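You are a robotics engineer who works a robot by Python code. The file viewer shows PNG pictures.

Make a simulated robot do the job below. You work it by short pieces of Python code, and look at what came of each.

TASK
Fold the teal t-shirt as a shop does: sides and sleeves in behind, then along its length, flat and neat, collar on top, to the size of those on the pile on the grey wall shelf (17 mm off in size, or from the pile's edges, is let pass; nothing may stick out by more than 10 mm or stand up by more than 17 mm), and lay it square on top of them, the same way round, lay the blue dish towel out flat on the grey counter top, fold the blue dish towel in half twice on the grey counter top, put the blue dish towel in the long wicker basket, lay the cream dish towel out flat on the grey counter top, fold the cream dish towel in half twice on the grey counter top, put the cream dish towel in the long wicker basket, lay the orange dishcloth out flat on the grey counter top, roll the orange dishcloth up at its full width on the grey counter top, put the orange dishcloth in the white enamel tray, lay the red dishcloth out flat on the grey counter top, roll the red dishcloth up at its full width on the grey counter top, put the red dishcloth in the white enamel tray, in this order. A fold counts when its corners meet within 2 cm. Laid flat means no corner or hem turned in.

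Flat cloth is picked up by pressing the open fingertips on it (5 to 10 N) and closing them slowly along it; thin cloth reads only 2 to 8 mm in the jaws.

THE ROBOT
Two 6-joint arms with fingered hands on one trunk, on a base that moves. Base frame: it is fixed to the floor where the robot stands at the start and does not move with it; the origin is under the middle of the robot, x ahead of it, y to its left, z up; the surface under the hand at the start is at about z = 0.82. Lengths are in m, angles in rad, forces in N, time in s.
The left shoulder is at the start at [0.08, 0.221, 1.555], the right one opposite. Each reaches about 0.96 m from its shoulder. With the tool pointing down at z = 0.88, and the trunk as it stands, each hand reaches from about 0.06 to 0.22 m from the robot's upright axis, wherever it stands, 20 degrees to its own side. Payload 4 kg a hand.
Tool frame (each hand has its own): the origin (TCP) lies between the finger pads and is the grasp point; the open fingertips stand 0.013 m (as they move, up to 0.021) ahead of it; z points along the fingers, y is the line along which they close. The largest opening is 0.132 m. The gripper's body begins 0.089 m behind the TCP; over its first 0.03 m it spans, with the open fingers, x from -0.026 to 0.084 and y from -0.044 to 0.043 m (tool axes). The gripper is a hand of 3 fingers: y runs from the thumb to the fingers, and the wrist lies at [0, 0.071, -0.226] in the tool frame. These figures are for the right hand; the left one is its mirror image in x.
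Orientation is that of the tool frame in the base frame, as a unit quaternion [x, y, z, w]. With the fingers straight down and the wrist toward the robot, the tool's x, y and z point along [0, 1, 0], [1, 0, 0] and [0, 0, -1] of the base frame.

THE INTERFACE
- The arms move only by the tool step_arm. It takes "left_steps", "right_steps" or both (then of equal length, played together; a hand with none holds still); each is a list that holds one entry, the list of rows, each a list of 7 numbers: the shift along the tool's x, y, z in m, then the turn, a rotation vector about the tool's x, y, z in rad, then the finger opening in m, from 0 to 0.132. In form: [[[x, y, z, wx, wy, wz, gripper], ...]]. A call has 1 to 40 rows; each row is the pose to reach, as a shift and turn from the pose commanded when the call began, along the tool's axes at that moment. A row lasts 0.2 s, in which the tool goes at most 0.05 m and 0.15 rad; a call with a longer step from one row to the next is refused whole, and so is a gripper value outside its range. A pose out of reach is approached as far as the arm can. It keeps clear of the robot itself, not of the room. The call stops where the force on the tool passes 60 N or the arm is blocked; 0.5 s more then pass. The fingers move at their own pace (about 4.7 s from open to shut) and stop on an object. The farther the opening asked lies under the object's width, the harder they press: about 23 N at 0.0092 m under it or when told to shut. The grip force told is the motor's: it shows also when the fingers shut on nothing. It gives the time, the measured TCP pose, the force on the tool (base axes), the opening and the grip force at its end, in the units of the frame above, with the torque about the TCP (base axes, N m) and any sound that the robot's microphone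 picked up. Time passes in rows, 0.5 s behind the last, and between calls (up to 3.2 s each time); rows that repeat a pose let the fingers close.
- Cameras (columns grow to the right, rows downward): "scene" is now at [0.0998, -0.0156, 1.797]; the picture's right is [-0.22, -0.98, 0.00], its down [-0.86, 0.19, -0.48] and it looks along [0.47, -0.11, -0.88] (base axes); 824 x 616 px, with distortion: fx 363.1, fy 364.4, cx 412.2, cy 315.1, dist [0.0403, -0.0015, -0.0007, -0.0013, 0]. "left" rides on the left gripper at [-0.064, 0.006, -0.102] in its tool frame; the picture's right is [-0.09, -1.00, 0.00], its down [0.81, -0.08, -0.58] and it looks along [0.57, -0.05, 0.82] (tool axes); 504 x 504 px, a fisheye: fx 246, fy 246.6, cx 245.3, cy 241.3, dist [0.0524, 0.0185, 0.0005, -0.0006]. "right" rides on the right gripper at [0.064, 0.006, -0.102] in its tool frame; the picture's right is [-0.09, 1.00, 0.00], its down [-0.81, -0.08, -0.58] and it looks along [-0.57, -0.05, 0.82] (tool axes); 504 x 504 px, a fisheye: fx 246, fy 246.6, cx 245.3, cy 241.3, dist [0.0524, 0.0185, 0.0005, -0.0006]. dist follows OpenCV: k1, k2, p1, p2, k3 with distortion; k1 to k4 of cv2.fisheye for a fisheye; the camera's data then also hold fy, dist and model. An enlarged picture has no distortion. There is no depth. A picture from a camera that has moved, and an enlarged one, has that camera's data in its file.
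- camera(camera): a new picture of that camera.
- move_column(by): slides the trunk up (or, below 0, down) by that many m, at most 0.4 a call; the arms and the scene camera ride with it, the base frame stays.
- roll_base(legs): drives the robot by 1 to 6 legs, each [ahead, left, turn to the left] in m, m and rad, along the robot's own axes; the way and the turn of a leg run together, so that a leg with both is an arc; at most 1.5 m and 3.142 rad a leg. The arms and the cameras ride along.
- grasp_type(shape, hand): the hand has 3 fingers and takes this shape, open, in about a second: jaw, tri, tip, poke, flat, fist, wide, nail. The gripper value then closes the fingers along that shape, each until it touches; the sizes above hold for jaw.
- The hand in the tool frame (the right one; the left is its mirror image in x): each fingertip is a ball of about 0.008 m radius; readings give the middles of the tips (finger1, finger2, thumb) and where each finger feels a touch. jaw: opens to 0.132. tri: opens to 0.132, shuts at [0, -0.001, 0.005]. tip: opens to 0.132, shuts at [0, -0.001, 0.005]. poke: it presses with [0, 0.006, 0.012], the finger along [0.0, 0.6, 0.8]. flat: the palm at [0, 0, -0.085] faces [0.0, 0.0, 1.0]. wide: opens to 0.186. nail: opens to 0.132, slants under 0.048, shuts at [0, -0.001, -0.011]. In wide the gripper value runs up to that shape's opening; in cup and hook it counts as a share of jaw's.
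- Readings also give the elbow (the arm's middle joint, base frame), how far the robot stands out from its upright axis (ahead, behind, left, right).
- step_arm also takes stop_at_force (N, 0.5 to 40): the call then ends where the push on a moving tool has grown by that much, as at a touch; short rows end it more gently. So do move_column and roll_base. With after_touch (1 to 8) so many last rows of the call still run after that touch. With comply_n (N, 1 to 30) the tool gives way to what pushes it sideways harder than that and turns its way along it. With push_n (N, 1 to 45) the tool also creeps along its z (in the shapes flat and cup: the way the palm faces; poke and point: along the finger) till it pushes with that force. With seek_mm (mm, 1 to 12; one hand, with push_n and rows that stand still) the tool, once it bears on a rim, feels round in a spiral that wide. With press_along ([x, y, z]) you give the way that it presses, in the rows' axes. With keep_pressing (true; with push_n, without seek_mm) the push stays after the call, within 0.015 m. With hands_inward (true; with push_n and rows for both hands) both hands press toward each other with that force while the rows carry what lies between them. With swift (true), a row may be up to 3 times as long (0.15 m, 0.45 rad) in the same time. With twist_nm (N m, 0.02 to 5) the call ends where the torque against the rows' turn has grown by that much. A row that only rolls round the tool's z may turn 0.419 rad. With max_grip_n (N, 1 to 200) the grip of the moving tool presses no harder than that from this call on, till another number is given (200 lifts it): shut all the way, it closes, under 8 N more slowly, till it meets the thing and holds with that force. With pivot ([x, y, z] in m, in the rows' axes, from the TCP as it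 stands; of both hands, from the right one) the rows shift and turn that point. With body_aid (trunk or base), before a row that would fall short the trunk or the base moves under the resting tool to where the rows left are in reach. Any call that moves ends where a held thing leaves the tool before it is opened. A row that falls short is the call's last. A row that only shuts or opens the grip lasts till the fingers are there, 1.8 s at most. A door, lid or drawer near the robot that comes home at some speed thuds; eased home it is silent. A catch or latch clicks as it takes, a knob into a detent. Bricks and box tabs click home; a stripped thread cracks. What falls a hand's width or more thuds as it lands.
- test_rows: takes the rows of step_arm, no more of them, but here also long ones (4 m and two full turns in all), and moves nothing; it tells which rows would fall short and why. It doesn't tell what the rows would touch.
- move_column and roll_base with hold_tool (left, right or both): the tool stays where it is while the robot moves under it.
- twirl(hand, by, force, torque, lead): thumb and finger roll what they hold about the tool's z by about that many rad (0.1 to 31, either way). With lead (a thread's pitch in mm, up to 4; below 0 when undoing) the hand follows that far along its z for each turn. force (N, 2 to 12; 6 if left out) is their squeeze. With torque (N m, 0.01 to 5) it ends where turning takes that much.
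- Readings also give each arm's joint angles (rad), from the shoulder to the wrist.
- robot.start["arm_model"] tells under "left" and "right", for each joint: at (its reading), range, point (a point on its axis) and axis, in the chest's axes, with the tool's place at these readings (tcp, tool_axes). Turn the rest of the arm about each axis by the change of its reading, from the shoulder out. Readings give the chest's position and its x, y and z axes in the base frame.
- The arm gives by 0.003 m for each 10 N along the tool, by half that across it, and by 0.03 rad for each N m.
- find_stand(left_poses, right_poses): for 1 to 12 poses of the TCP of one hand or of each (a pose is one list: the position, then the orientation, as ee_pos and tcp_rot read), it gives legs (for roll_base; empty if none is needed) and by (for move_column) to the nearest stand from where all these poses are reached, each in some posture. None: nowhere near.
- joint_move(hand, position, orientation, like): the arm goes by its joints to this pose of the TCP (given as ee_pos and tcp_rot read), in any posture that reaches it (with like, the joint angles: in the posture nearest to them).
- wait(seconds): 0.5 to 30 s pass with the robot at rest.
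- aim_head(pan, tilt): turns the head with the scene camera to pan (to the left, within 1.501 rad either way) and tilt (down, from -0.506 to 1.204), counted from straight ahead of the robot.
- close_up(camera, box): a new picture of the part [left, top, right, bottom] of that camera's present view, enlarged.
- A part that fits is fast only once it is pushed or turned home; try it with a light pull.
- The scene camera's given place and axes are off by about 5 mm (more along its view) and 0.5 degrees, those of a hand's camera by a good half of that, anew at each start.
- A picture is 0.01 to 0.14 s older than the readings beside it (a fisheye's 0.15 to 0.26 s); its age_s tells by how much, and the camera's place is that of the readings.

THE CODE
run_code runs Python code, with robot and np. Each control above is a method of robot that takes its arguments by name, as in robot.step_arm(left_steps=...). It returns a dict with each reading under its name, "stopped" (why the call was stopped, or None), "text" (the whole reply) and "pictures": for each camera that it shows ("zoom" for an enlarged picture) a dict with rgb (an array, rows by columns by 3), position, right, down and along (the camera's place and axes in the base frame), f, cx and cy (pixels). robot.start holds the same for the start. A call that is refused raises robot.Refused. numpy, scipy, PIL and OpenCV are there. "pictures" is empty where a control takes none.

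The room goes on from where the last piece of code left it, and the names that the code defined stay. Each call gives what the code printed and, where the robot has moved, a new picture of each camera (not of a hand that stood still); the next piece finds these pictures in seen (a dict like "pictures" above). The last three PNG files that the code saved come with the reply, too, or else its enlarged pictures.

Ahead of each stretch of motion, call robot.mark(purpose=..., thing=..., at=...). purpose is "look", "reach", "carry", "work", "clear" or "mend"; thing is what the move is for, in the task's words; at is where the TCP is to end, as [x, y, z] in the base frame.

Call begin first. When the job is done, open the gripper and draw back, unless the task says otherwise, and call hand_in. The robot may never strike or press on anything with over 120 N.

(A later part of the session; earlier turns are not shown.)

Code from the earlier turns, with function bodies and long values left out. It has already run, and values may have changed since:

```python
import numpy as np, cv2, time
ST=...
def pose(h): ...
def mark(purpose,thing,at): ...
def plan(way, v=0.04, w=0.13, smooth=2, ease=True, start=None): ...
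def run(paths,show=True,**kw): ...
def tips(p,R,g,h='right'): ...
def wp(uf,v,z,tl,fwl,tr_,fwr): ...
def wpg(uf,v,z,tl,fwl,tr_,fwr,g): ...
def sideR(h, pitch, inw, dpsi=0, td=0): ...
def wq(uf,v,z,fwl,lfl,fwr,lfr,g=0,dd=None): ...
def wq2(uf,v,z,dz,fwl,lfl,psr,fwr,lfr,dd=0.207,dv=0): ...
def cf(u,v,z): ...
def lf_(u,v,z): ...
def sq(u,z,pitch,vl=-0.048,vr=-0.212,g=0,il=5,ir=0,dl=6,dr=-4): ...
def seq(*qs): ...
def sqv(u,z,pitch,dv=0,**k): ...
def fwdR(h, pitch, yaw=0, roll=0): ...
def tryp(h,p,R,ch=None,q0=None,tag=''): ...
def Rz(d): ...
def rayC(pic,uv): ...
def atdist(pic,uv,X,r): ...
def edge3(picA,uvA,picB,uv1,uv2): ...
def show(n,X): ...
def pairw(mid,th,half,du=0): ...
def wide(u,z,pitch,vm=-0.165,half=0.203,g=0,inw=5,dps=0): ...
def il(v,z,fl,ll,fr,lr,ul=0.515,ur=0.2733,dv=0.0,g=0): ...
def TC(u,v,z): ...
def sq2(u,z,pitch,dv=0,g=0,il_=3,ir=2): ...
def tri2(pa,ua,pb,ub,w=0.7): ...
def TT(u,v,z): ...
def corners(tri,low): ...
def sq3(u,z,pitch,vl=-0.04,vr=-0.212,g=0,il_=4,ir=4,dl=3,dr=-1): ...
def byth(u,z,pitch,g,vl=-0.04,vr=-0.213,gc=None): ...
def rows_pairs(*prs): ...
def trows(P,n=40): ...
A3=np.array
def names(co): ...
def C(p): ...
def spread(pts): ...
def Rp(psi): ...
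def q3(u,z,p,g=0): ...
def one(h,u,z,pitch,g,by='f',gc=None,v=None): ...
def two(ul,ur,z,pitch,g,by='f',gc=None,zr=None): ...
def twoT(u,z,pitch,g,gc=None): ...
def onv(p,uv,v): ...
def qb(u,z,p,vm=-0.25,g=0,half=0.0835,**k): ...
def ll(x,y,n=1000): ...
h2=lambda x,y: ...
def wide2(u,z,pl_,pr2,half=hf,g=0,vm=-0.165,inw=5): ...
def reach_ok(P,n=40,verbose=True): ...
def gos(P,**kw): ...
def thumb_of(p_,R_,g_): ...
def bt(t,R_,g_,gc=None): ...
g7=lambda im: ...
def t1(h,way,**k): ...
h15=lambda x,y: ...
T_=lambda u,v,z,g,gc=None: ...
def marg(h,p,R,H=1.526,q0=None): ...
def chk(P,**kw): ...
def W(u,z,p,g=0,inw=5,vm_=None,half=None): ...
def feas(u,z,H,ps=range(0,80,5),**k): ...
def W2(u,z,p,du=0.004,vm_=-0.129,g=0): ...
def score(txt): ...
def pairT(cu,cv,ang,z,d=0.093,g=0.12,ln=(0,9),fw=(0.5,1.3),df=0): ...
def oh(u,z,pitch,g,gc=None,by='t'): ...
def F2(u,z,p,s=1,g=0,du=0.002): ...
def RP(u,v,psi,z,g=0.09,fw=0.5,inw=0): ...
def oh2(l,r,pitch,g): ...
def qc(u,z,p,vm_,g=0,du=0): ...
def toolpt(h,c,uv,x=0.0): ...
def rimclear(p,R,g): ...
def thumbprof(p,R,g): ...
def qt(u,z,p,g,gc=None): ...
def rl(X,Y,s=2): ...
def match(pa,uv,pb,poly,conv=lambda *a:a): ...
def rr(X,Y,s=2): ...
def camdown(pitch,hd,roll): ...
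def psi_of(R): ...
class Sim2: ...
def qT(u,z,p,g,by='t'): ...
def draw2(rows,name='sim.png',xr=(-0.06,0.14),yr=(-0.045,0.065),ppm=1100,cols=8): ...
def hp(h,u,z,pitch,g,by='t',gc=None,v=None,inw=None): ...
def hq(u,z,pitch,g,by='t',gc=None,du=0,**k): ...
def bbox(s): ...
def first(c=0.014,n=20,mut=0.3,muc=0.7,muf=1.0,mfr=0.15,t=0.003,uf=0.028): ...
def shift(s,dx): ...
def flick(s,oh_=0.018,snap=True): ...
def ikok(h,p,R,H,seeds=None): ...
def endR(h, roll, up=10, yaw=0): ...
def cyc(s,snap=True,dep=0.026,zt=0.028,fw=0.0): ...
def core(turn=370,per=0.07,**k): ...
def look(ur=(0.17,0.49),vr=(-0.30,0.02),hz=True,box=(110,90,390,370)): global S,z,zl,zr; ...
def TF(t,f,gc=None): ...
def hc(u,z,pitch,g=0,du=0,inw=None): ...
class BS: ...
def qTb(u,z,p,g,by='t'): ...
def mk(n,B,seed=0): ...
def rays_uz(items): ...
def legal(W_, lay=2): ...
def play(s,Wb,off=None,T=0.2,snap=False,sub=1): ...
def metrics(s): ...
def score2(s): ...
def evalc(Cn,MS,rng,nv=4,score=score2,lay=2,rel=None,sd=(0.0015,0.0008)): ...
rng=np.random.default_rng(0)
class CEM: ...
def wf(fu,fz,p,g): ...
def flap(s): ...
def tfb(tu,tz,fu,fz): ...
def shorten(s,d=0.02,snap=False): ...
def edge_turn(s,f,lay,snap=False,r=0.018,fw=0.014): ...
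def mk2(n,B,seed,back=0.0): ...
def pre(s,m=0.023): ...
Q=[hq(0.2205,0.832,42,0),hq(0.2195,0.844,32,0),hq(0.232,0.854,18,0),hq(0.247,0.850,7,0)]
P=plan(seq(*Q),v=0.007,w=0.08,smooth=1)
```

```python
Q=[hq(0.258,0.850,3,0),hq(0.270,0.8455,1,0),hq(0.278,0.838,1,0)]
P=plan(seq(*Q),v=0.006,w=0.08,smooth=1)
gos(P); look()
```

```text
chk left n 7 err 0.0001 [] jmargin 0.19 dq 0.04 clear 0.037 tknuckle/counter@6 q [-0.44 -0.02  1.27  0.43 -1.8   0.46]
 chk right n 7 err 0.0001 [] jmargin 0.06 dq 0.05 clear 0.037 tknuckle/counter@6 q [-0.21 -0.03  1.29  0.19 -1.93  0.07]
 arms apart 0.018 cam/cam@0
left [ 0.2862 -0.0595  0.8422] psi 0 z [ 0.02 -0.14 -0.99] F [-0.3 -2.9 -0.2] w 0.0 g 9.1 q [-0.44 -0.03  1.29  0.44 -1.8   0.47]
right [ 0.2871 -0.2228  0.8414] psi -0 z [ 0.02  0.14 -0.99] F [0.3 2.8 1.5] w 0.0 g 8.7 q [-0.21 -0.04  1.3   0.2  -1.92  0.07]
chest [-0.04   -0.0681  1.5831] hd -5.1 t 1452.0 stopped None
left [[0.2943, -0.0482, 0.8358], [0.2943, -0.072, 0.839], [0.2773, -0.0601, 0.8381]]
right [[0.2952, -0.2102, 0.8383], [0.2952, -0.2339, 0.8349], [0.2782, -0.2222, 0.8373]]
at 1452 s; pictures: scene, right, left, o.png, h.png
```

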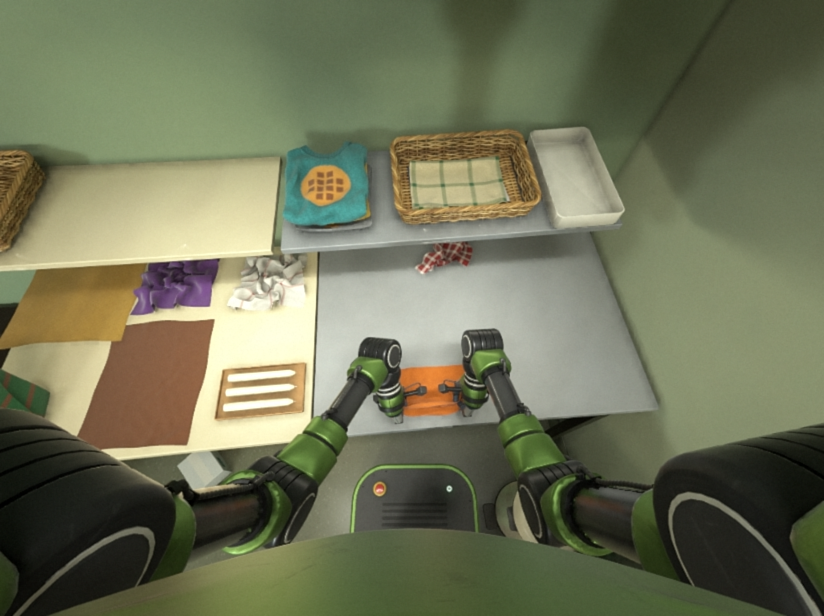

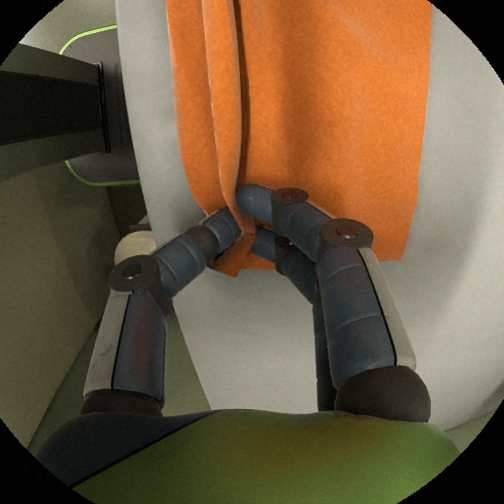

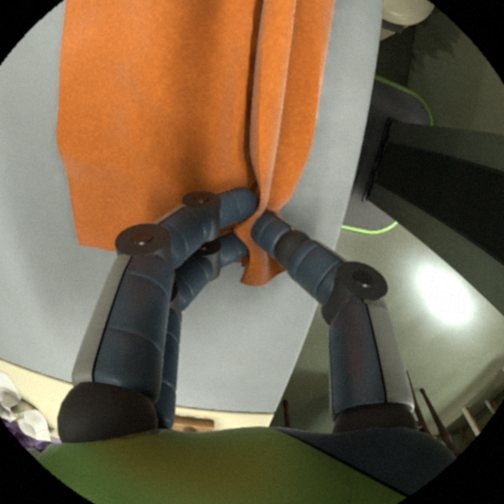

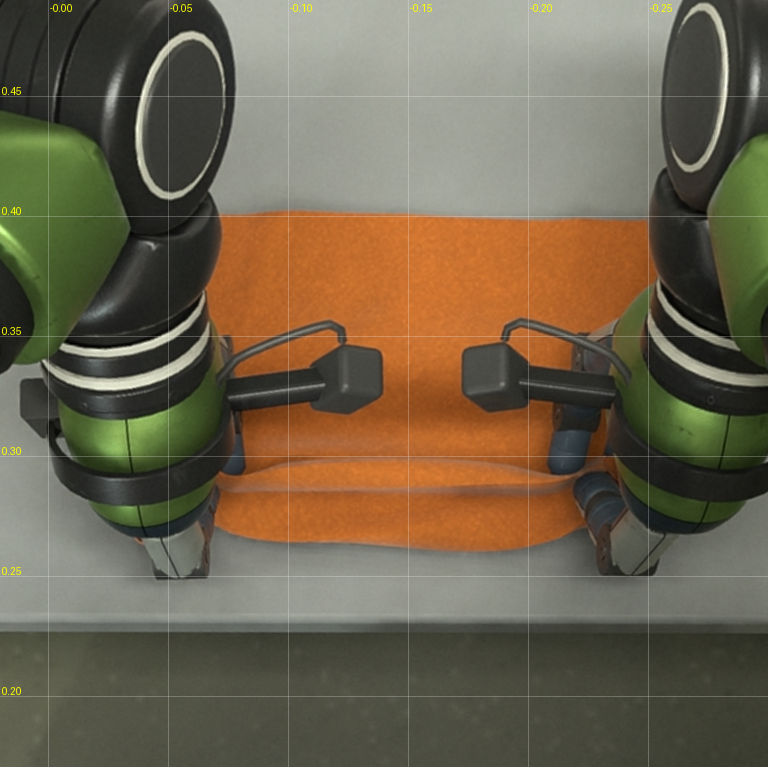

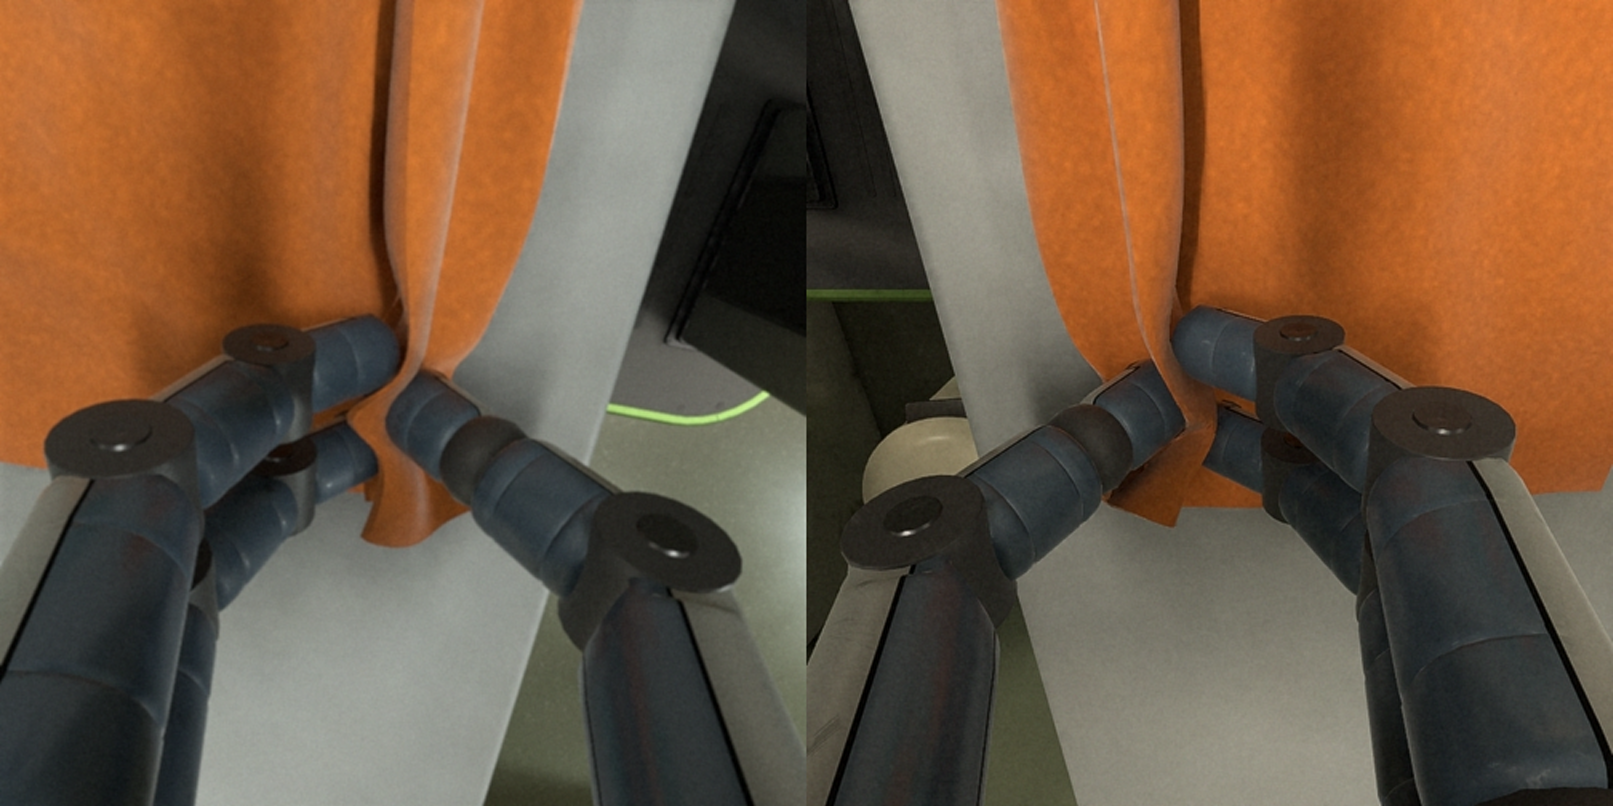

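```python
VL,VR=-0.061,-0.221
Q=[hq(0.2785,0.838,1,0.012),hq(0.2795,0.8385,2,0.026),hq(0.281,0.8395,3,0.038)]
P=plan(seq(*Q),v=0.007,smooth=0)
print([round(x[2],3) for x in P['left']])
gos(P); look()
```

```text
[0.009, 0.019, 0.029, 0.038]
 chk left n 4 err 0.0000 [] jmargin 0.20 dq 0.03 clear 0.037 tknuckle/counter@1 q [-0.42  0.01  1.26  0.41 -1.79  0.44]
 chk right n 4 err 0.0000 [] jmargin 0.08 dq 0.02 clear 0.037 tknuckle/counter@0 q [-0.21 -0.    1.27  0.19 -1.9   0.07]
 arms apart 0.016 cam/cam@3
left [ 0.3089 -0.0608  0.8445] psi -0 z [ 0.05 -0.15 -0.99] F [ 0.  -1.7 -0.4] w 0.0386 g 0.1 q [-0.42  0.    1.27  0.41 -1.79  0.44]
right [ 0.3076 -0.2214  0.8451] psi -0 z [ 0.05  0.14 -0.99] F [0.1 1.3 0.4] w 0.0382 g 0.1 q [-0.21 -0.01  1.29  0.19 -1.91  0.07]
chest [-0.0397 -0.0682  1.5831] hd -5.1 t 1454.1 stopped None
left [[0.3362, -0.0497, 0.8391], [0.336, -0.0734, 0.8426], [0.2811, -0.0613, 0.8392]]
right [[0.3347, -0.2088, 0.8433], [0.3349, -0.2326, 0.8399], [0.2799, -0.2208, 0.8396]]
at 1454 s; pictures: scene, right, left, o.png, h.png
```

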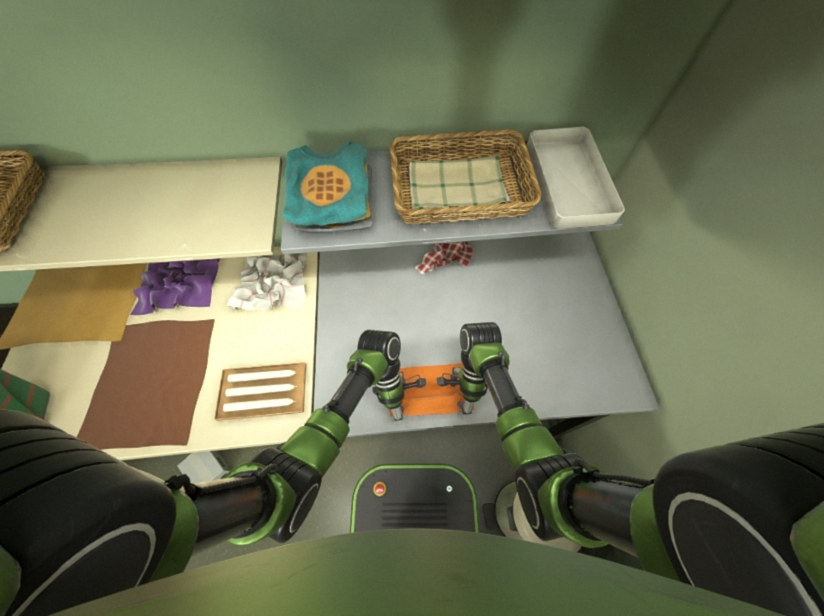

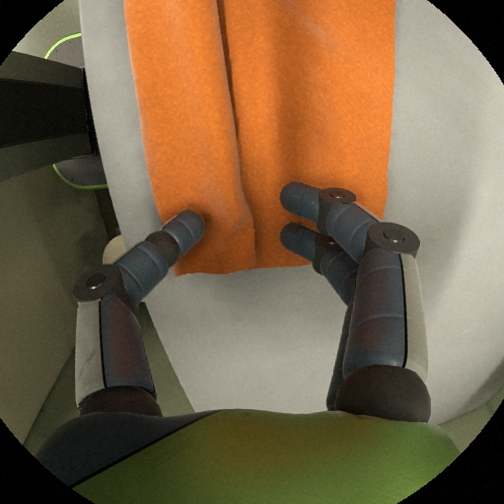

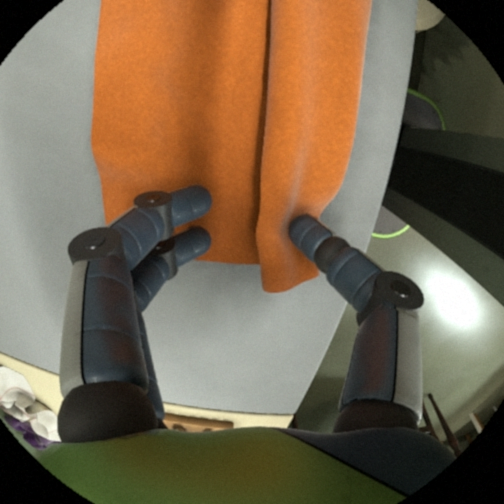

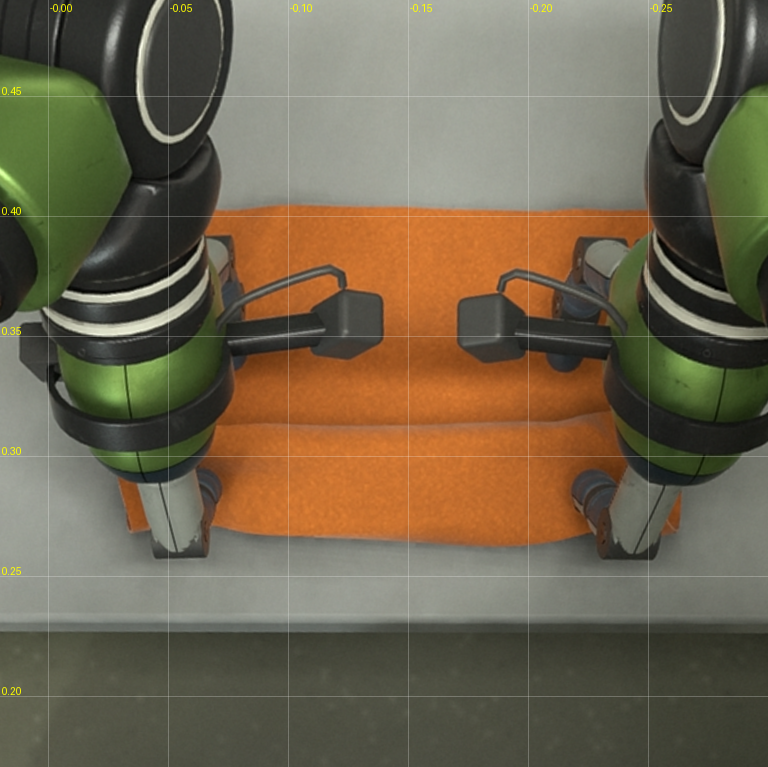

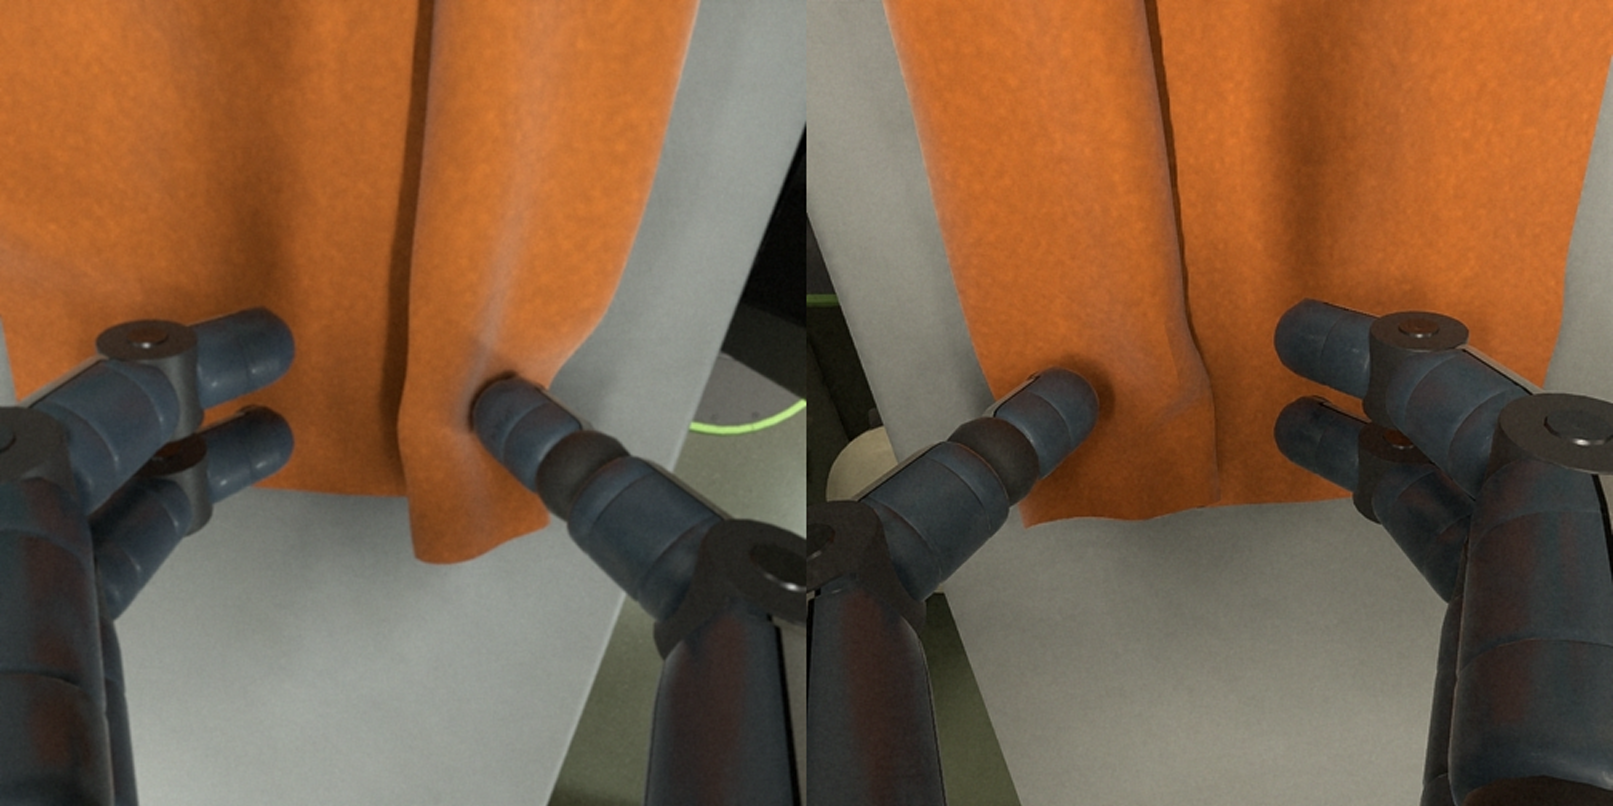

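```python
def replay(M,m):
    s=M.take(np.arange(M.B)); t=s.par['t']; zf=0.0065+2*t; f=s.box()[0]+m; o=0*t
    s.go([qTb(f,0.024,3,0.03,'f'),qTb(f,zf,5,0.035,'f'),qTb(0.5*f+0.002,zf,18,0.035,'f'),qTb(0.003+o,zf,42,0.035,'f'),qTb(0.001+o,zf,62,0.026,'f')],0.2)
    s.go([qTb(-0.0135+o,-0.010,54,0.014),qTb(-0.0125+o,0.002,46,-0.001)],0.2)
    s.go([qTb(u,zz,p,g) for u,zz,p,g in [(-0.0135,0.024,32,-0.001),(-0.001,0.034,18,-0.001),(0.014,0.03,7,-0.001),(0.025,0.03,3,-0.001),(0.037,0.0255,1,-0.001),(0.045,0.018,1,-0.001),(0.0465,0.0185,2,0.026),(0.048,0.0195,3,0.038)]],0.2); s.go([s.q],0.2)
    k=np.nonzero(np.abs(s.wind()-360)<30)[0]; return s.take(k)
MB=[mk2(n,20,n,0.006) for n in (22,27)]
ME=[replay(M,0.028) for M in MB]
for s in ME: a,b,h=s.box(); print(np.round(a*1000),np.round((b-a)*1000),np.round(h*1000))
rows=[]
for fr in (0.75,):
  for M in ME:
    s=M.take(np.arange(M.B)); t=s.par['t']; a,b,h=s.box(); u0=a+fr*(b-a); fu=b+0.02; s.fr=[(s.x.copy(),s.q.copy(),s.wind())]
    s.go([tfb(u0,0.028+t,fu,0.02+t),tfb(u0,0.007+3*t,fu,0.0072+t)]+[tfb(u0-d,0.007+3*t,fu,0.0072+t) for d in (0.008,0.016,0.024,0.032)]+[tfb(u0-0.032,0.05,fu,0.05)],0.25,True)
    a,b,h=s.box(); print(np.round(s.wind()),np.round((b-a)*1000)); rows+=[s.frames(i) for i in range(5)]
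draw2(rows,xr=(-0.02,0.12),yr=(-0.005,0.04),ppm=1500,cols=8)
```

```text
[23. 23. 22. 26. 23. 26. 23. 20. 21. 26. 24. 22. 23. 22. 23. 23. 25. 25. 23.] [44. 42. 44. 59. 41. 34. 43. 43. 44. 38. 52. 43. 44. 42. 41. 42. 55. 38. 43.] [13. 13. 13. 17. 13. 13. 13. 14. 15. 12. 15. 15. 14. 14. 11. 13. 16. 12. 15.]
[23. 25. 23. 25. 24. 25. 22. 25. 24. 25. 24. 24. 23. 23. 22. 26. 26. 24. 23.] [43. 37. 44. 55. 44. 37. 43. 36. 36. 37. 44. 40. 40. 35. 41. 50. 47. 36. 41.] [13. 11. 14. 16. 14. 11. 13. 12. 13. 12. 14. 14. 12. 13. 12. 16. 14. 13. 13.]
[180. 360. 313. 360. 180. 359. 183. 360. 202. 360. 360. 191. 180. 180. 360. 181. 296. 359. 184.] [53. 35. 37. 58. 46. 32. 50. 42. 43. 32. 47. 44. 54. 44. 34. 47. 54. 32. 50.]
[182. 180. 180. 360. 180. 180. 200. 191. 209. 191. 360. 215. 180. 212. 360. 359. 361. 217. 211.] [44. 40. 47. 55. 46. 39. 43. 41. 38. 39. 43. 40. 43. 38. 40. 49. 48. 36. 41.]
at 1454 s; pictures: sim.png
```

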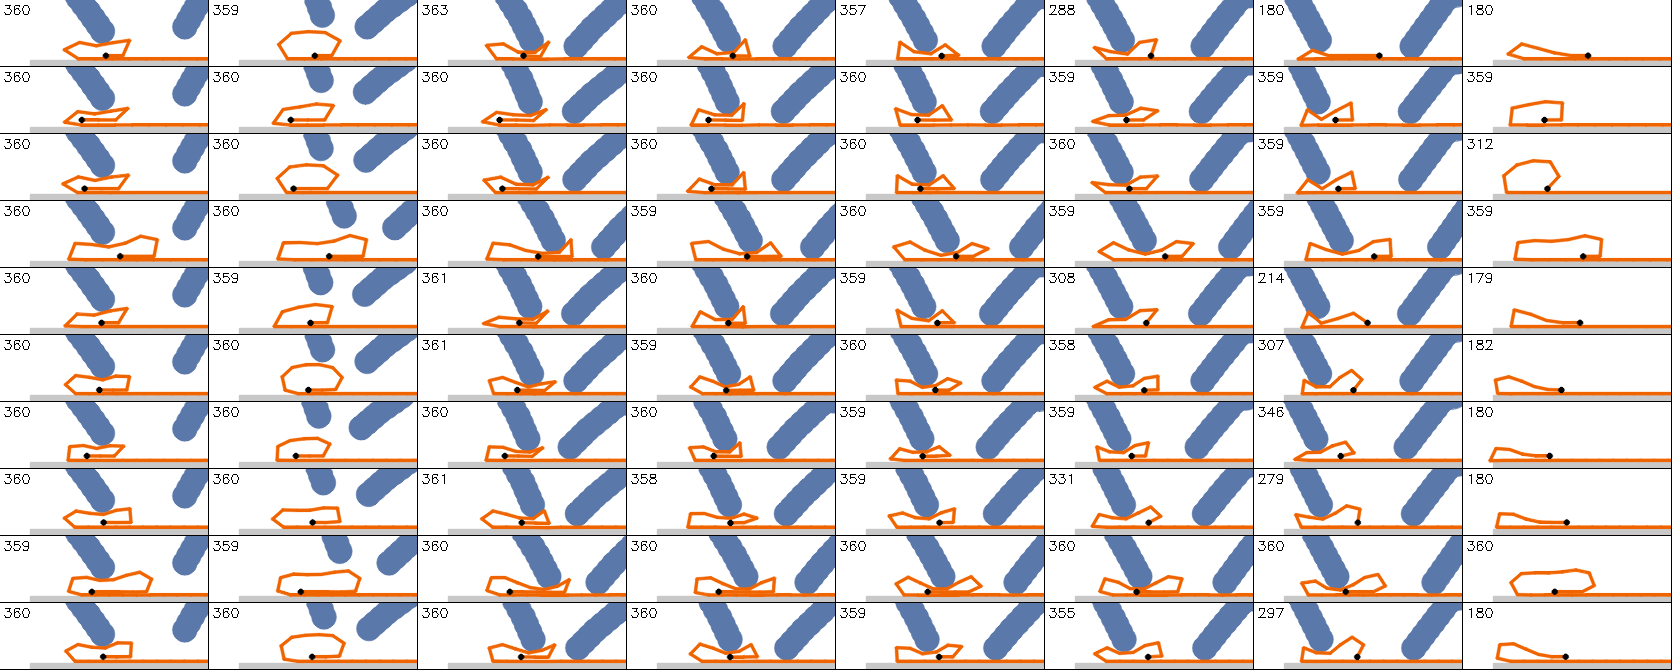

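```python
def mk3(n,B,seed,x0=-0.027,uc=0.019):
    r=np.random.default_rng(seed); lh=lambda a,b:a+(b-a)*(r.permutation(B)+0.5)/B
    par=dict(c=lh(0.0115,0.0145),t=lh(0.002,0.0032),mut=lh(0.35,0.6),muc=lh(0.5,1.0),muf=lh(0.8,1.4),mfr=lh(0.25,0.6)*20/(n-1))
    X=np.zeros((B,n,2)); X[...,0]=x0+np.arange(n)*0.237/(n-1); X[...,1]=par['t'][:,None]/2
    s=BS(X,par); s.go([qTb(-0.0145,-0.010,50,0.02)],0.03); s.go([qTb(-0.0135,0.001,48,-0.001)],0.12)
    s.go([(-0.007,0.017,33,-0.001),(0.003,0.023,16,-0.001),(uc-0.005,0.023,4,-0.001),(uc,0.0195,1,-0.001),qTb(uc-0.007,0.015,2,0.02),qTb(uc-0.005,0.0135,3,0.03)],0.2); s.go([s.q],0.2,True)
    s.go([qTb(uc-0.008,0.03,3,0.03)],0.2);s.go([s.q],0.3,True)
    return s
MF=[mk3(n,16,n) for n in (22,27,31)]
for s in MF: print(np.round(s.wind()),flap(s),np.round(s.box()[0]*1000))
MF=[s.take(np.nonzero((s.wind()>165)&(s.wind()<240))[0]) for s in MF]
def pre(s,m=0.023):
    t=s.par['t']; zf=0.0065+2*t; f=s.box()[0]+m; o=0*t
    s.go([qTb(f,0.024,3,0.03,'f'),qTb(f,zf,5,0.035,'f'),qTb(0.5*f+0.002,zf,18,0.035,'f'),qTb(0.003+o,zf,42,0.035,'f'),qTb(-0.001+o,zf-0.001,62,0.022,'f')],0.2,False)
    s.go([qTb(-0.0142+o,-0.008,54,0.008),qTb(-0.0125+o,0.002,48,-0.001)],0.2,True); return s
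MG=[pre(M.take(np.arange(M.B)),np.linspace(0.019,0.023,M.B)) for M in MF]
c4=A3([(-0.013,0.013,32,0.0),(-0.004,0.020,15,0.0),(0.010,0.018,2,0.0),(0.019,0.0135,0,0.0),(0.021,0.016,2,0.024),(0.026,0.018,4,0.03)])
O4=CEM(c4,np.array([(0.003,0.002,5,0)]*4+[(0.003,0.002,3,0.004)]*2),sd=(0.001,0.0006)); O4.run(MG,75,N=32,nv=4)
print(np.round(O4.m,4)); print(np.round(evalc(O4.m[None],MG,rng,nv=10),1))
rows=[]
for M in MG:
    s=M.take(np.arange(0,M.B,3)); s.fr=[(s.x.copy(),s.q.copy(),s.wind())]; play(s,legal(np.repeat(O4.m[None],s.B,0)),snap=True); rows+=[s.frames(i) for i in range(4)]
draw2(rows,xr=(-0.04,0.08),yr=(-0.012,0.04),ppm=1500,cols=8)
```

```text
[191. 188. 193. 191. 191. 191. 184. 192. 186. 183. 193. 192. 202. 187. 184. 191.] [33 32 32 32 32 32 32 33 33 33 32 32 31 32 33 33] [13. 12. 11. 12. 12. 15. 12. 14. 12. 13. 14. 13. 21. 10. 11. 13.]
[184. 191. 196. 193. 184. 191. 184. 188. 185. 183. 190. 194. 181. 185. 185. 189.] [36 34 35 35 35 35 35 35 36 36 35 34 35 35 35 36] [15. 16. 16. 15. 15. 16. 15. 15. 16. 16. 16. 16. 16. 13. 16. 15.]
[187. 186. 192. 185. 180. 187. 182. 190. 188. 188. 186. 194. 183. 186. 191. 192.] [38 38 37 38 38 38 38 37 38 38 38 37 38 38 38 38] [14. 14. 14. 13. 13. 13. 14. 14. 14. 13. 14. 14. 13. 13. 14. 13.]
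[(1.05, 1.03, 1.43), (1.24, 1.14, 1.41), (0.8, 0.81, 1.13), (0.84, 0.96, 1.49), (1.11, 1.39, 1.78), (1.73, 1.62, 1.83), (1.78, 1.79, 2.2), (1.2, 1.17, 1.28), (1.27, 1.03, 1.38), (1.48, 1.44, 1.7), (2.08, 1.86, 2.22), (1.93, 1.86, 2.13)]
[[-0.0099  0.018  52.4021  0.    ]
 [-0.0003  0.0218 41.2343  0.    ]
 [ 0.0124  0.0213 15.929   0.    ]
 [ 0.0169  0.0213  3.4629  0.    ]
 [ 0.0222  0.0226  1.7404  0.0218]
 [ 0.031   0.0226  6.9897  0.0212]]
[[ 3.   2.7  2.3  2.7  2.7  2.7 -1.   2.7  2.7  0.6  0.6  2.8  0.2  2.1  2.8  0.7  2.5  0.7  0.7  2.8  2.5  0.1  0.7  3.   3.   0.6  3.   0.6  0.5 -1. ]]
at 1454 s; pictures: sim.png
```

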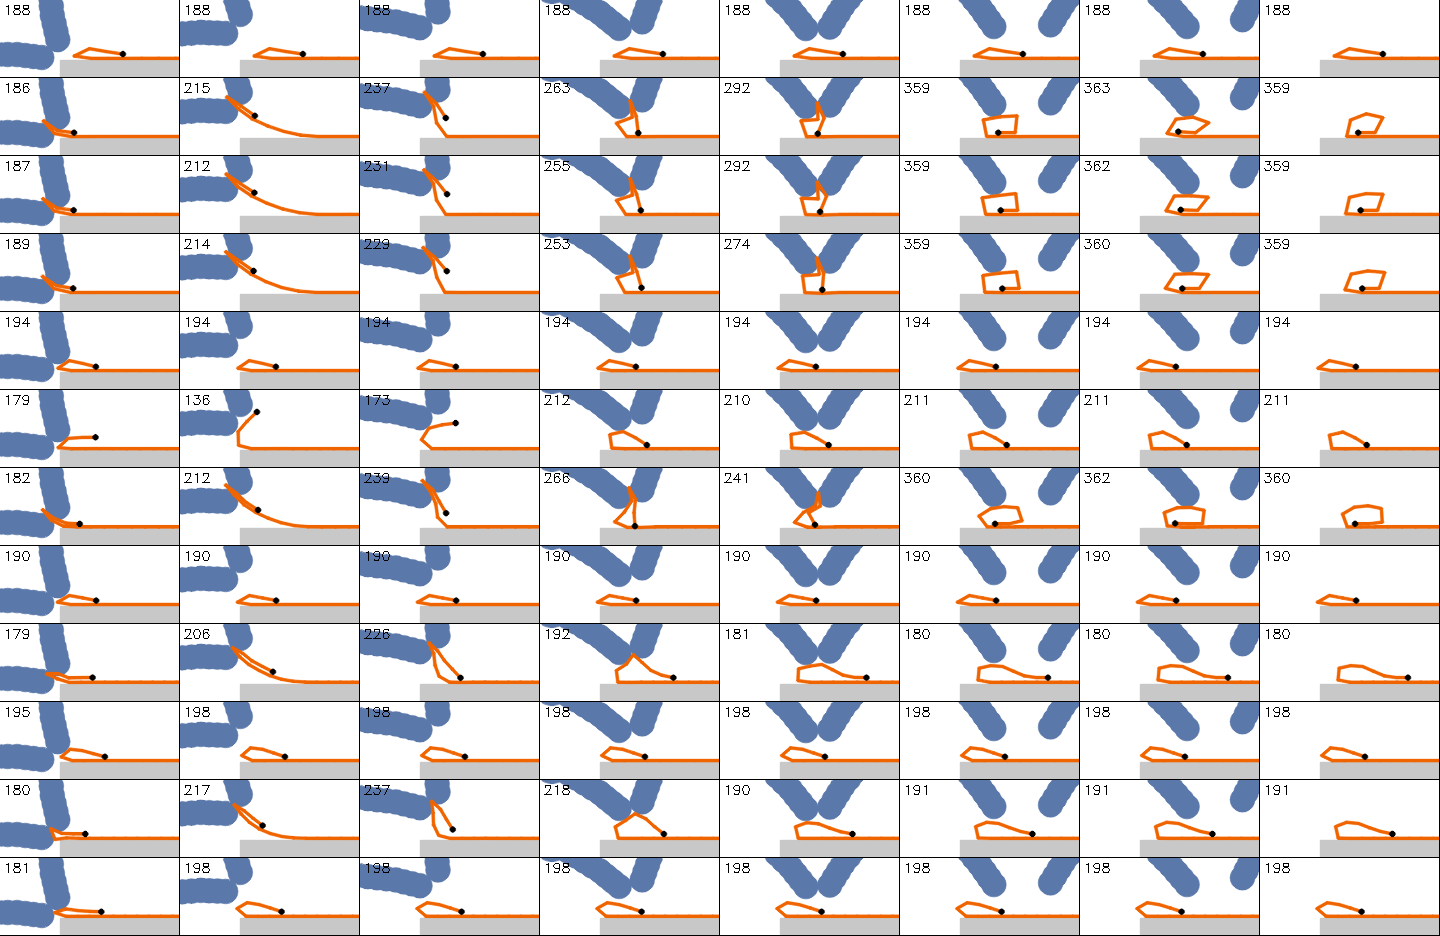

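```python
Q=[hq(0.286,0.848,2,0.03,inw=9),hq(0.298,0.845,0,0.018,inw=11),hq(0.299,0.8355,-1,0.016,inw=11)]
P=plan(seq(*Q),v=0.008,smooth=0)
print(chk(P))
mark('mend','orange dishcloth',tuple(P['right'][-1][0]))
gos(P)
P={h:[(pose(h)[0],pose(h)[1],0.016)]*5 for h in ('left','right')}
r=run(P,push_n=4)
for h in ('left','right'): print(h,ST[h+'_fingertips'],{k:v for k,v in ST.items() if k.startswith(h) and 'touch' in k},np.round(tips(*pose(h),0.016),4).tolist())
```

```text
chk left n 4 err 0.0001 [] jmargin 0.18 dq 0.05 clear 0.031 fknuckle/counter@3 q [-0.36  0.07  1.15  0.45 -1.81  0.36]
 chk right n 4 err 0.0000 [] jmargin 0.06 dq 0.06 clear 0.031 fknuckle/counter@3 q [-0.17  0.08  1.14  0.21 -1.93  0.01]
 arms apart 0.019 cam/cam@0

 chk left n 4 err 0.0001 [] jmargin 0.18 dq 0.05 clear 0.031 fknuckle/counter@3 q [-0.36  0.07  1.15  0.45 -1.81  0.36]
 chk right n 4 err 0.0000 [] jmargin 0.06 dq 0.06 clear 0.031 fknuckle/counter@3 q [-0.17  0.08  1.14  0.21 -1.93  0.01]
 arms apart 0.019 cam/cam@0
left [ 0.3161 -0.0593  0.8393] psi 0 z [-0.01 -0.18 -0.98] F [-0.1 -2.  -0.4] w 0.0174 g 6.6 q [-0.37  0.05  1.18  0.44 -1.82  0.37]
right [ 0.3164 -0.2217  0.8394] psi 0 z [-0.02  0.19 -0.98] F [0.8 0.9 0.6] w 0.0179 g 4.6 q [-0.17  0.07  1.15  0.21 -1.93  0.01]
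chest [-0.0394 -0.0681  1.5831] hd -5.1 t 1455.4 stopped None
STOPPED: stopped in row 1 (left hand): the held thing left the tool; the commanded pose is now the measured one
left [ 0.3161 -0.0595  0.8393] psi -0 z [-0.01 -0.18 -0.98] F [-0.2 -1.8 -0.6] w 0.017 g 0.0 q [-0.37  0.05  1.18  0.44 -1.82  0.37]
right [ 0.3165 -0.2218  0.8397] psi 0 z [-0.02  0.19 -0.98] F [1.  1.3 0.2] w 0.0149 g 0.1 q [-0.17  0.07  1.15  0.21 -1.94  0.01]
chest [-0.0394 -0.0681  1.5831] hd -5.1 t 1456.2 stopped stopped in row 1 (left hand): the held thing left the tool; the commanded pose is now the measured one
left [[-0.0117, 0.0162, 0.0048], [0.0119, 0.0152, 0.0042], [-0.0001, -0.0167, 0.0046]] {'left_touch': [None, None, [0.0011, -0.0037, 0.0129]]} [[0.3321, -0.0487, 0.832], [0.332, -0.0723, 0.8364], [0.2991, -0.0602, 0.8355]]
right [[0.0124, 0.0157, 0.0051], [-0.0111, 0.0162, 0.0045], [0.0002, -0.0171, 0.0041]] {'right_touch': [None, None, [-0.0008, -0.0034, 0.0118]]} [[0.3324, -0.2091, 0.8367], [0.3323, -0.2326, 0.8321], [0.2994, -0.2211, 0.8362]]
at 1456 s; pictures: scene, right, left
```

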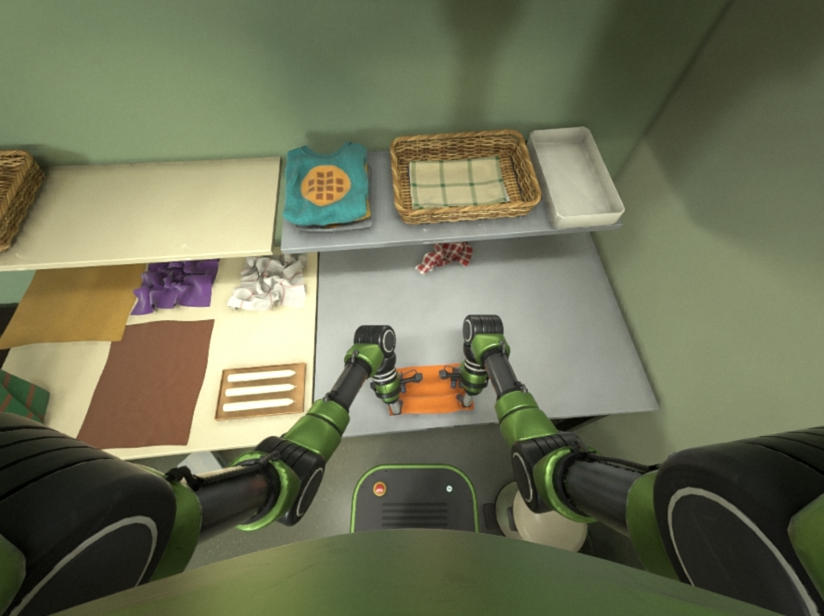

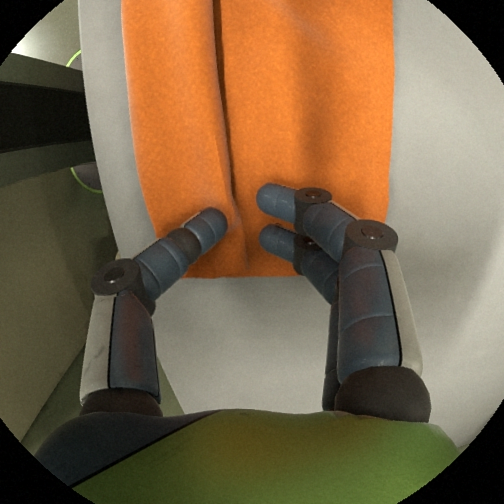

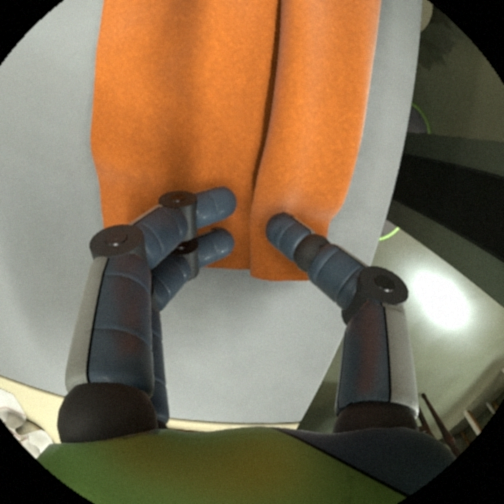

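```python
Q=[hq(0.299,0.8318,-1,0.018,inw=11),hq(0.2985,0.8315,-1,0.021,inw=11),hq(0.281,0.8315,-0.6,0.048,inw=11),hq(0.264,0.8312,-0.3,0.076,inw=11)]
P=plan(seq(*Q),v=0.006,smooth=0)
print([round(x[2],3) for x in P['left']])
gos(P); look()
```

```text
[0.018, 0.041, 0.076]
 chk left n 3 err 0.0001 [] jmargin 0.20 dq 0.04 clear 0.028 fknuckle/counter@1 q [-0.37  0.05  1.16  0.44 -1.79  0.36]
 chk right n 3 err 0.0001 [] jmargin 0.09 dq 0.03 clear 0.028 fknuckle/counter@1 q [-0.17  0.06  1.15  0.21 -1.91  0.01]
 arms apart 0.028 cam/cam@0
left [ 0.3111 -0.0596  0.8349] psi -0 z [-0.   -0.19 -0.98] F [ 0.1 -1.4  0.1] w 0.0835 g 0.2 q [-0.37  0.04  1.18  0.44 -1.79  0.36]
right [ 0.3109 -0.2217  0.8349] psi 0 z [-0.    0.19 -0.98] F [1.6 1.6 0.6] w 0.0848 g 0.1 q [-0.18  0.05  1.17  0.21 -1.91  0.01]
chest [-0.0406 -0.068   1.583 ] hd -5.1 t 1457.4 stopped None
left [[0.3571, -0.0487, 0.8276], [0.3571, -0.0723, 0.8321], [0.2641, -0.0603, 0.8311]]
right [[0.3568, -0.2089, 0.8321], [0.3569, -0.2325, 0.8276], [0.2639, -0.221, 0.8311]]
at 1459 s; pictures: scene, right, left, o.png, h.png
```

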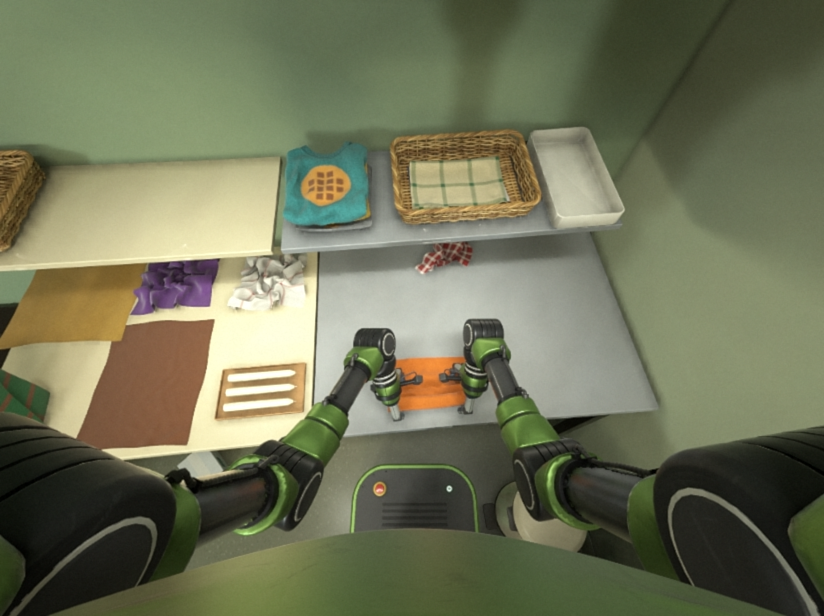

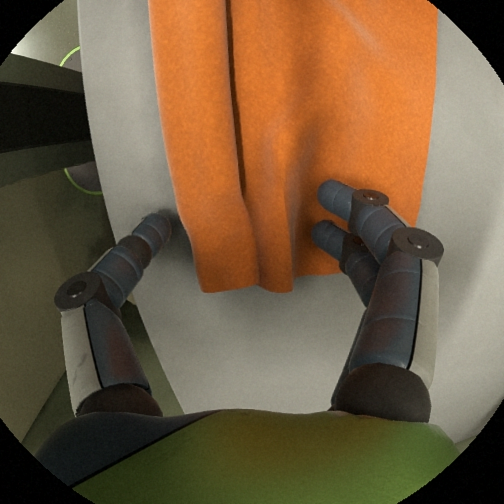

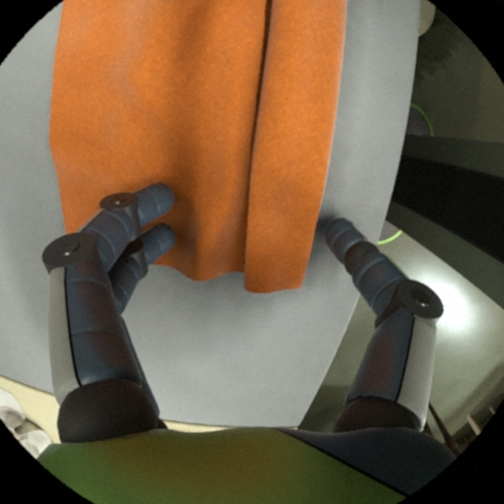

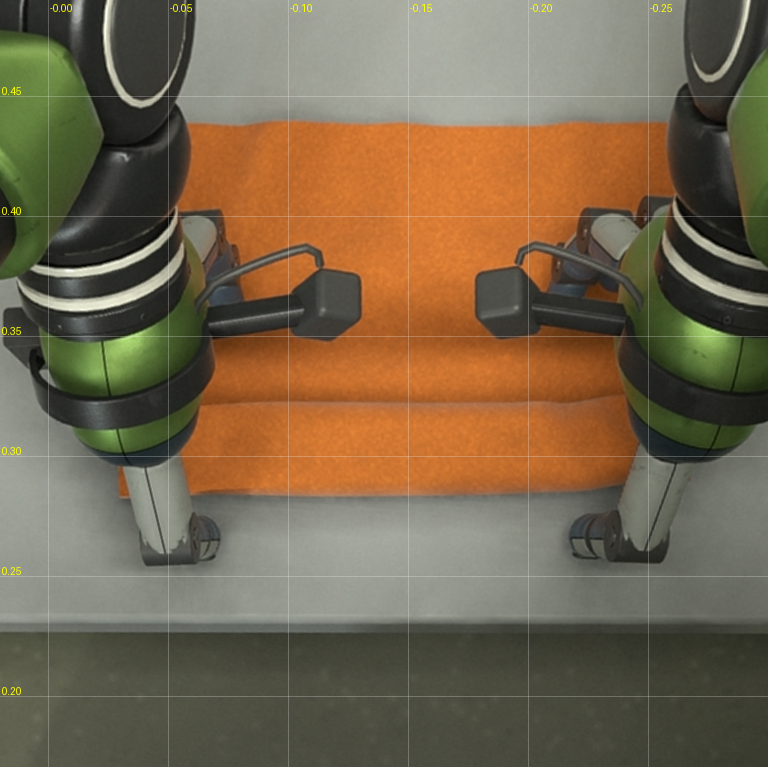

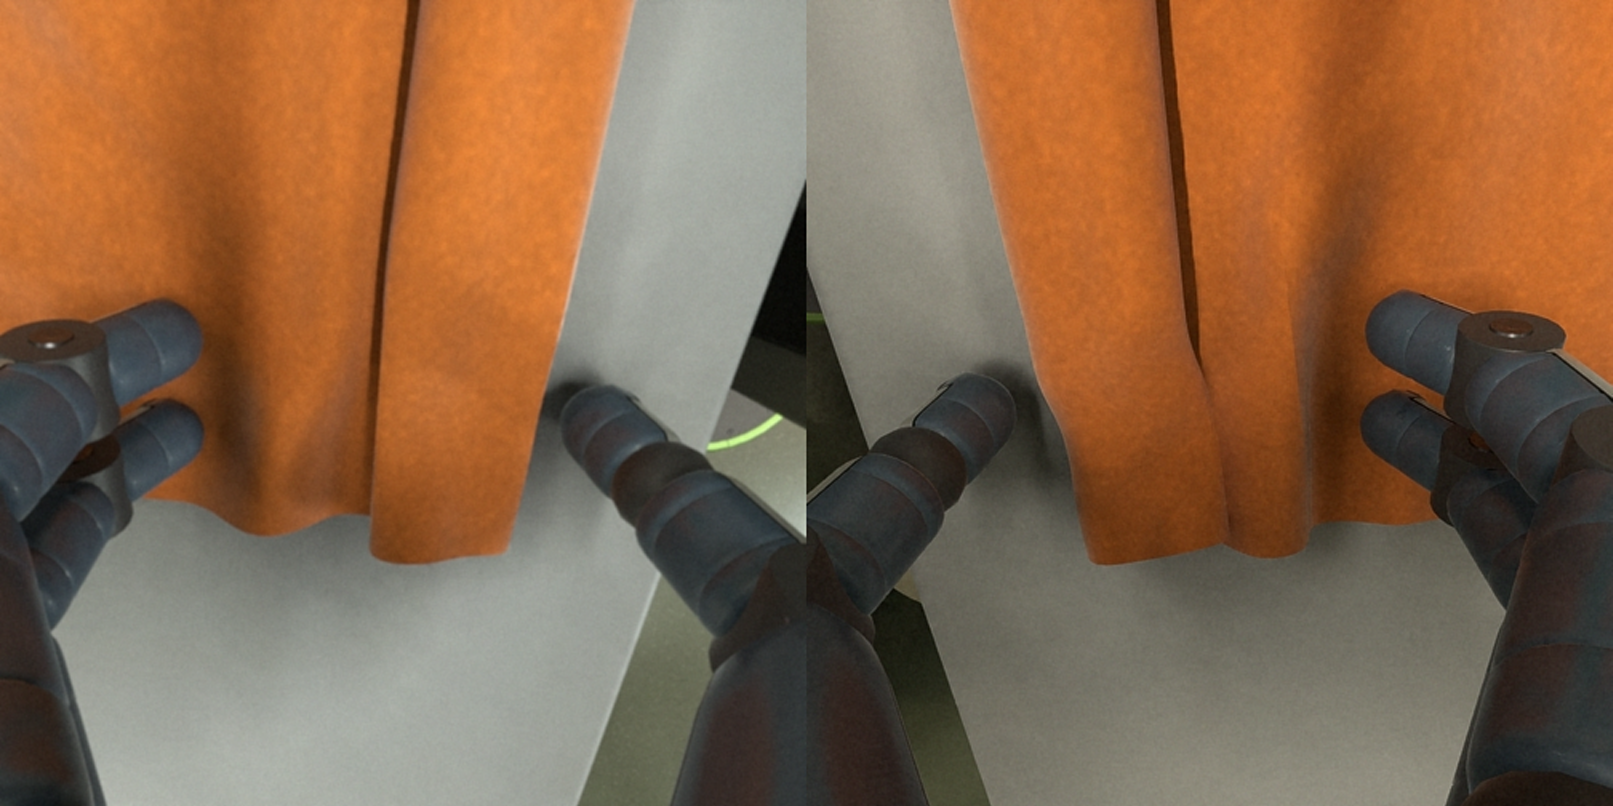

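```python
MH=[]
for M in ME:
    s=M.take(np.arange(M.B)); t=s.par['t']; a,b,h=s.box(); u0=a+0.7*(b-a); fu=b+0.02
    s.go([tfb(u0,0.028+t,fu,0.02+t),tfb(u0,0.009+3*t,fu,0.0072+t),tfb(u0-0.008,0.009+3*t,fu,0.0072+t),tfb(u0-0.008,0.05,fu,0.05)],0.25); s.go([s.q],0.3)
    a,b,h=s.box(); k=np.nonzero((np.abs(s.wind()-360)<25)&(b-a<0.047))[0]; s=s.take(k); a,b,h=s.box(); s.x[...,0]+=(0.047-a)[:,None]; s.q[:,0]+=0.047-a; MH.append(s)
    print(np.round((b-a)*1000),np.round(h*1000),np.round((s.box()[1]-s.x[:,0,0])*1000))
rows=[]
for M in MH:
    s=M.take(np.arange(M.B)); t=s.par['t']; a,b,h=s.box(); s.fr=[]; o=0*t
    s.go([tfb(a-0.011,0.04+o,b+0.011,0.043+o)],0.2); s.go([tfb(a-0.011,0.009+o,b+0.011,0.0105+t)],0.2,True)
    for W_ in (0.03,0.02,0.012): s.go([tfb(b-W_-0.011,0.009+o,b+0.008,0.0105+t)],0.25,True)
    s.go([tfb(b-0.018,0.018+o,b+0.008,0.019+o),tfb(b+0.004,0.02+o,b+0.03,0.02+o),tfb(b+0.008,0.021+o,b+0.055,0.021+o),tfb(b+0.008,0.05+o,b+0.055,0.05+o)],0.25,True)
    a,b,h=s.box(); print(np.round(s.wind()),np.round((b-a)*1000)); rows+=[s.frames(i) for i in range(5)]
draw2(rows,xr=(0.02,0.15),yr=(-0.005,0.045),ppm=1500,cols=8)
```

```text
[34. 38. 36. 32. 37. 39. 32. 40. 40. 33. 36. 33.] [17. 19. 16. 17. 16. 16. 19. 16. 14. 18. 17. 18.] [23. 23. 11. 25. 23. 11. 23. 11. 11. 24. 11. 23.]
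[40. 36. 45. 43. 36. 39. 36. 37. 36. 45. 36. 39. 34. 38. 35. 38.] [21. 15. 15. 20. 16. 16. 19. 15. 16. 16. 20. 15. 19. 17. 16. 18.] [17. 18. 17. 16. 18. 18. 16. 18. 18. 27. 17. 18. 16. 27. 18. 17.]
[375. 360. 360. 389. 379. 360. 370. 360. 360. 376. 360. 360.] [42. 47. 44. 42. 37. 41. 42. 43. 44. 42. 43. 42.]
[360. 360. 360. 360. 360. 362. 360. 362. 360. 360. 360. 360. 360. 362. 360. 360.] [53. 46. 45. 56. 47. 43. 51. 43. 46. 49. 45. 43. 44. 46. 45. 44.]
at 1459 s; pictures: sim.png
```

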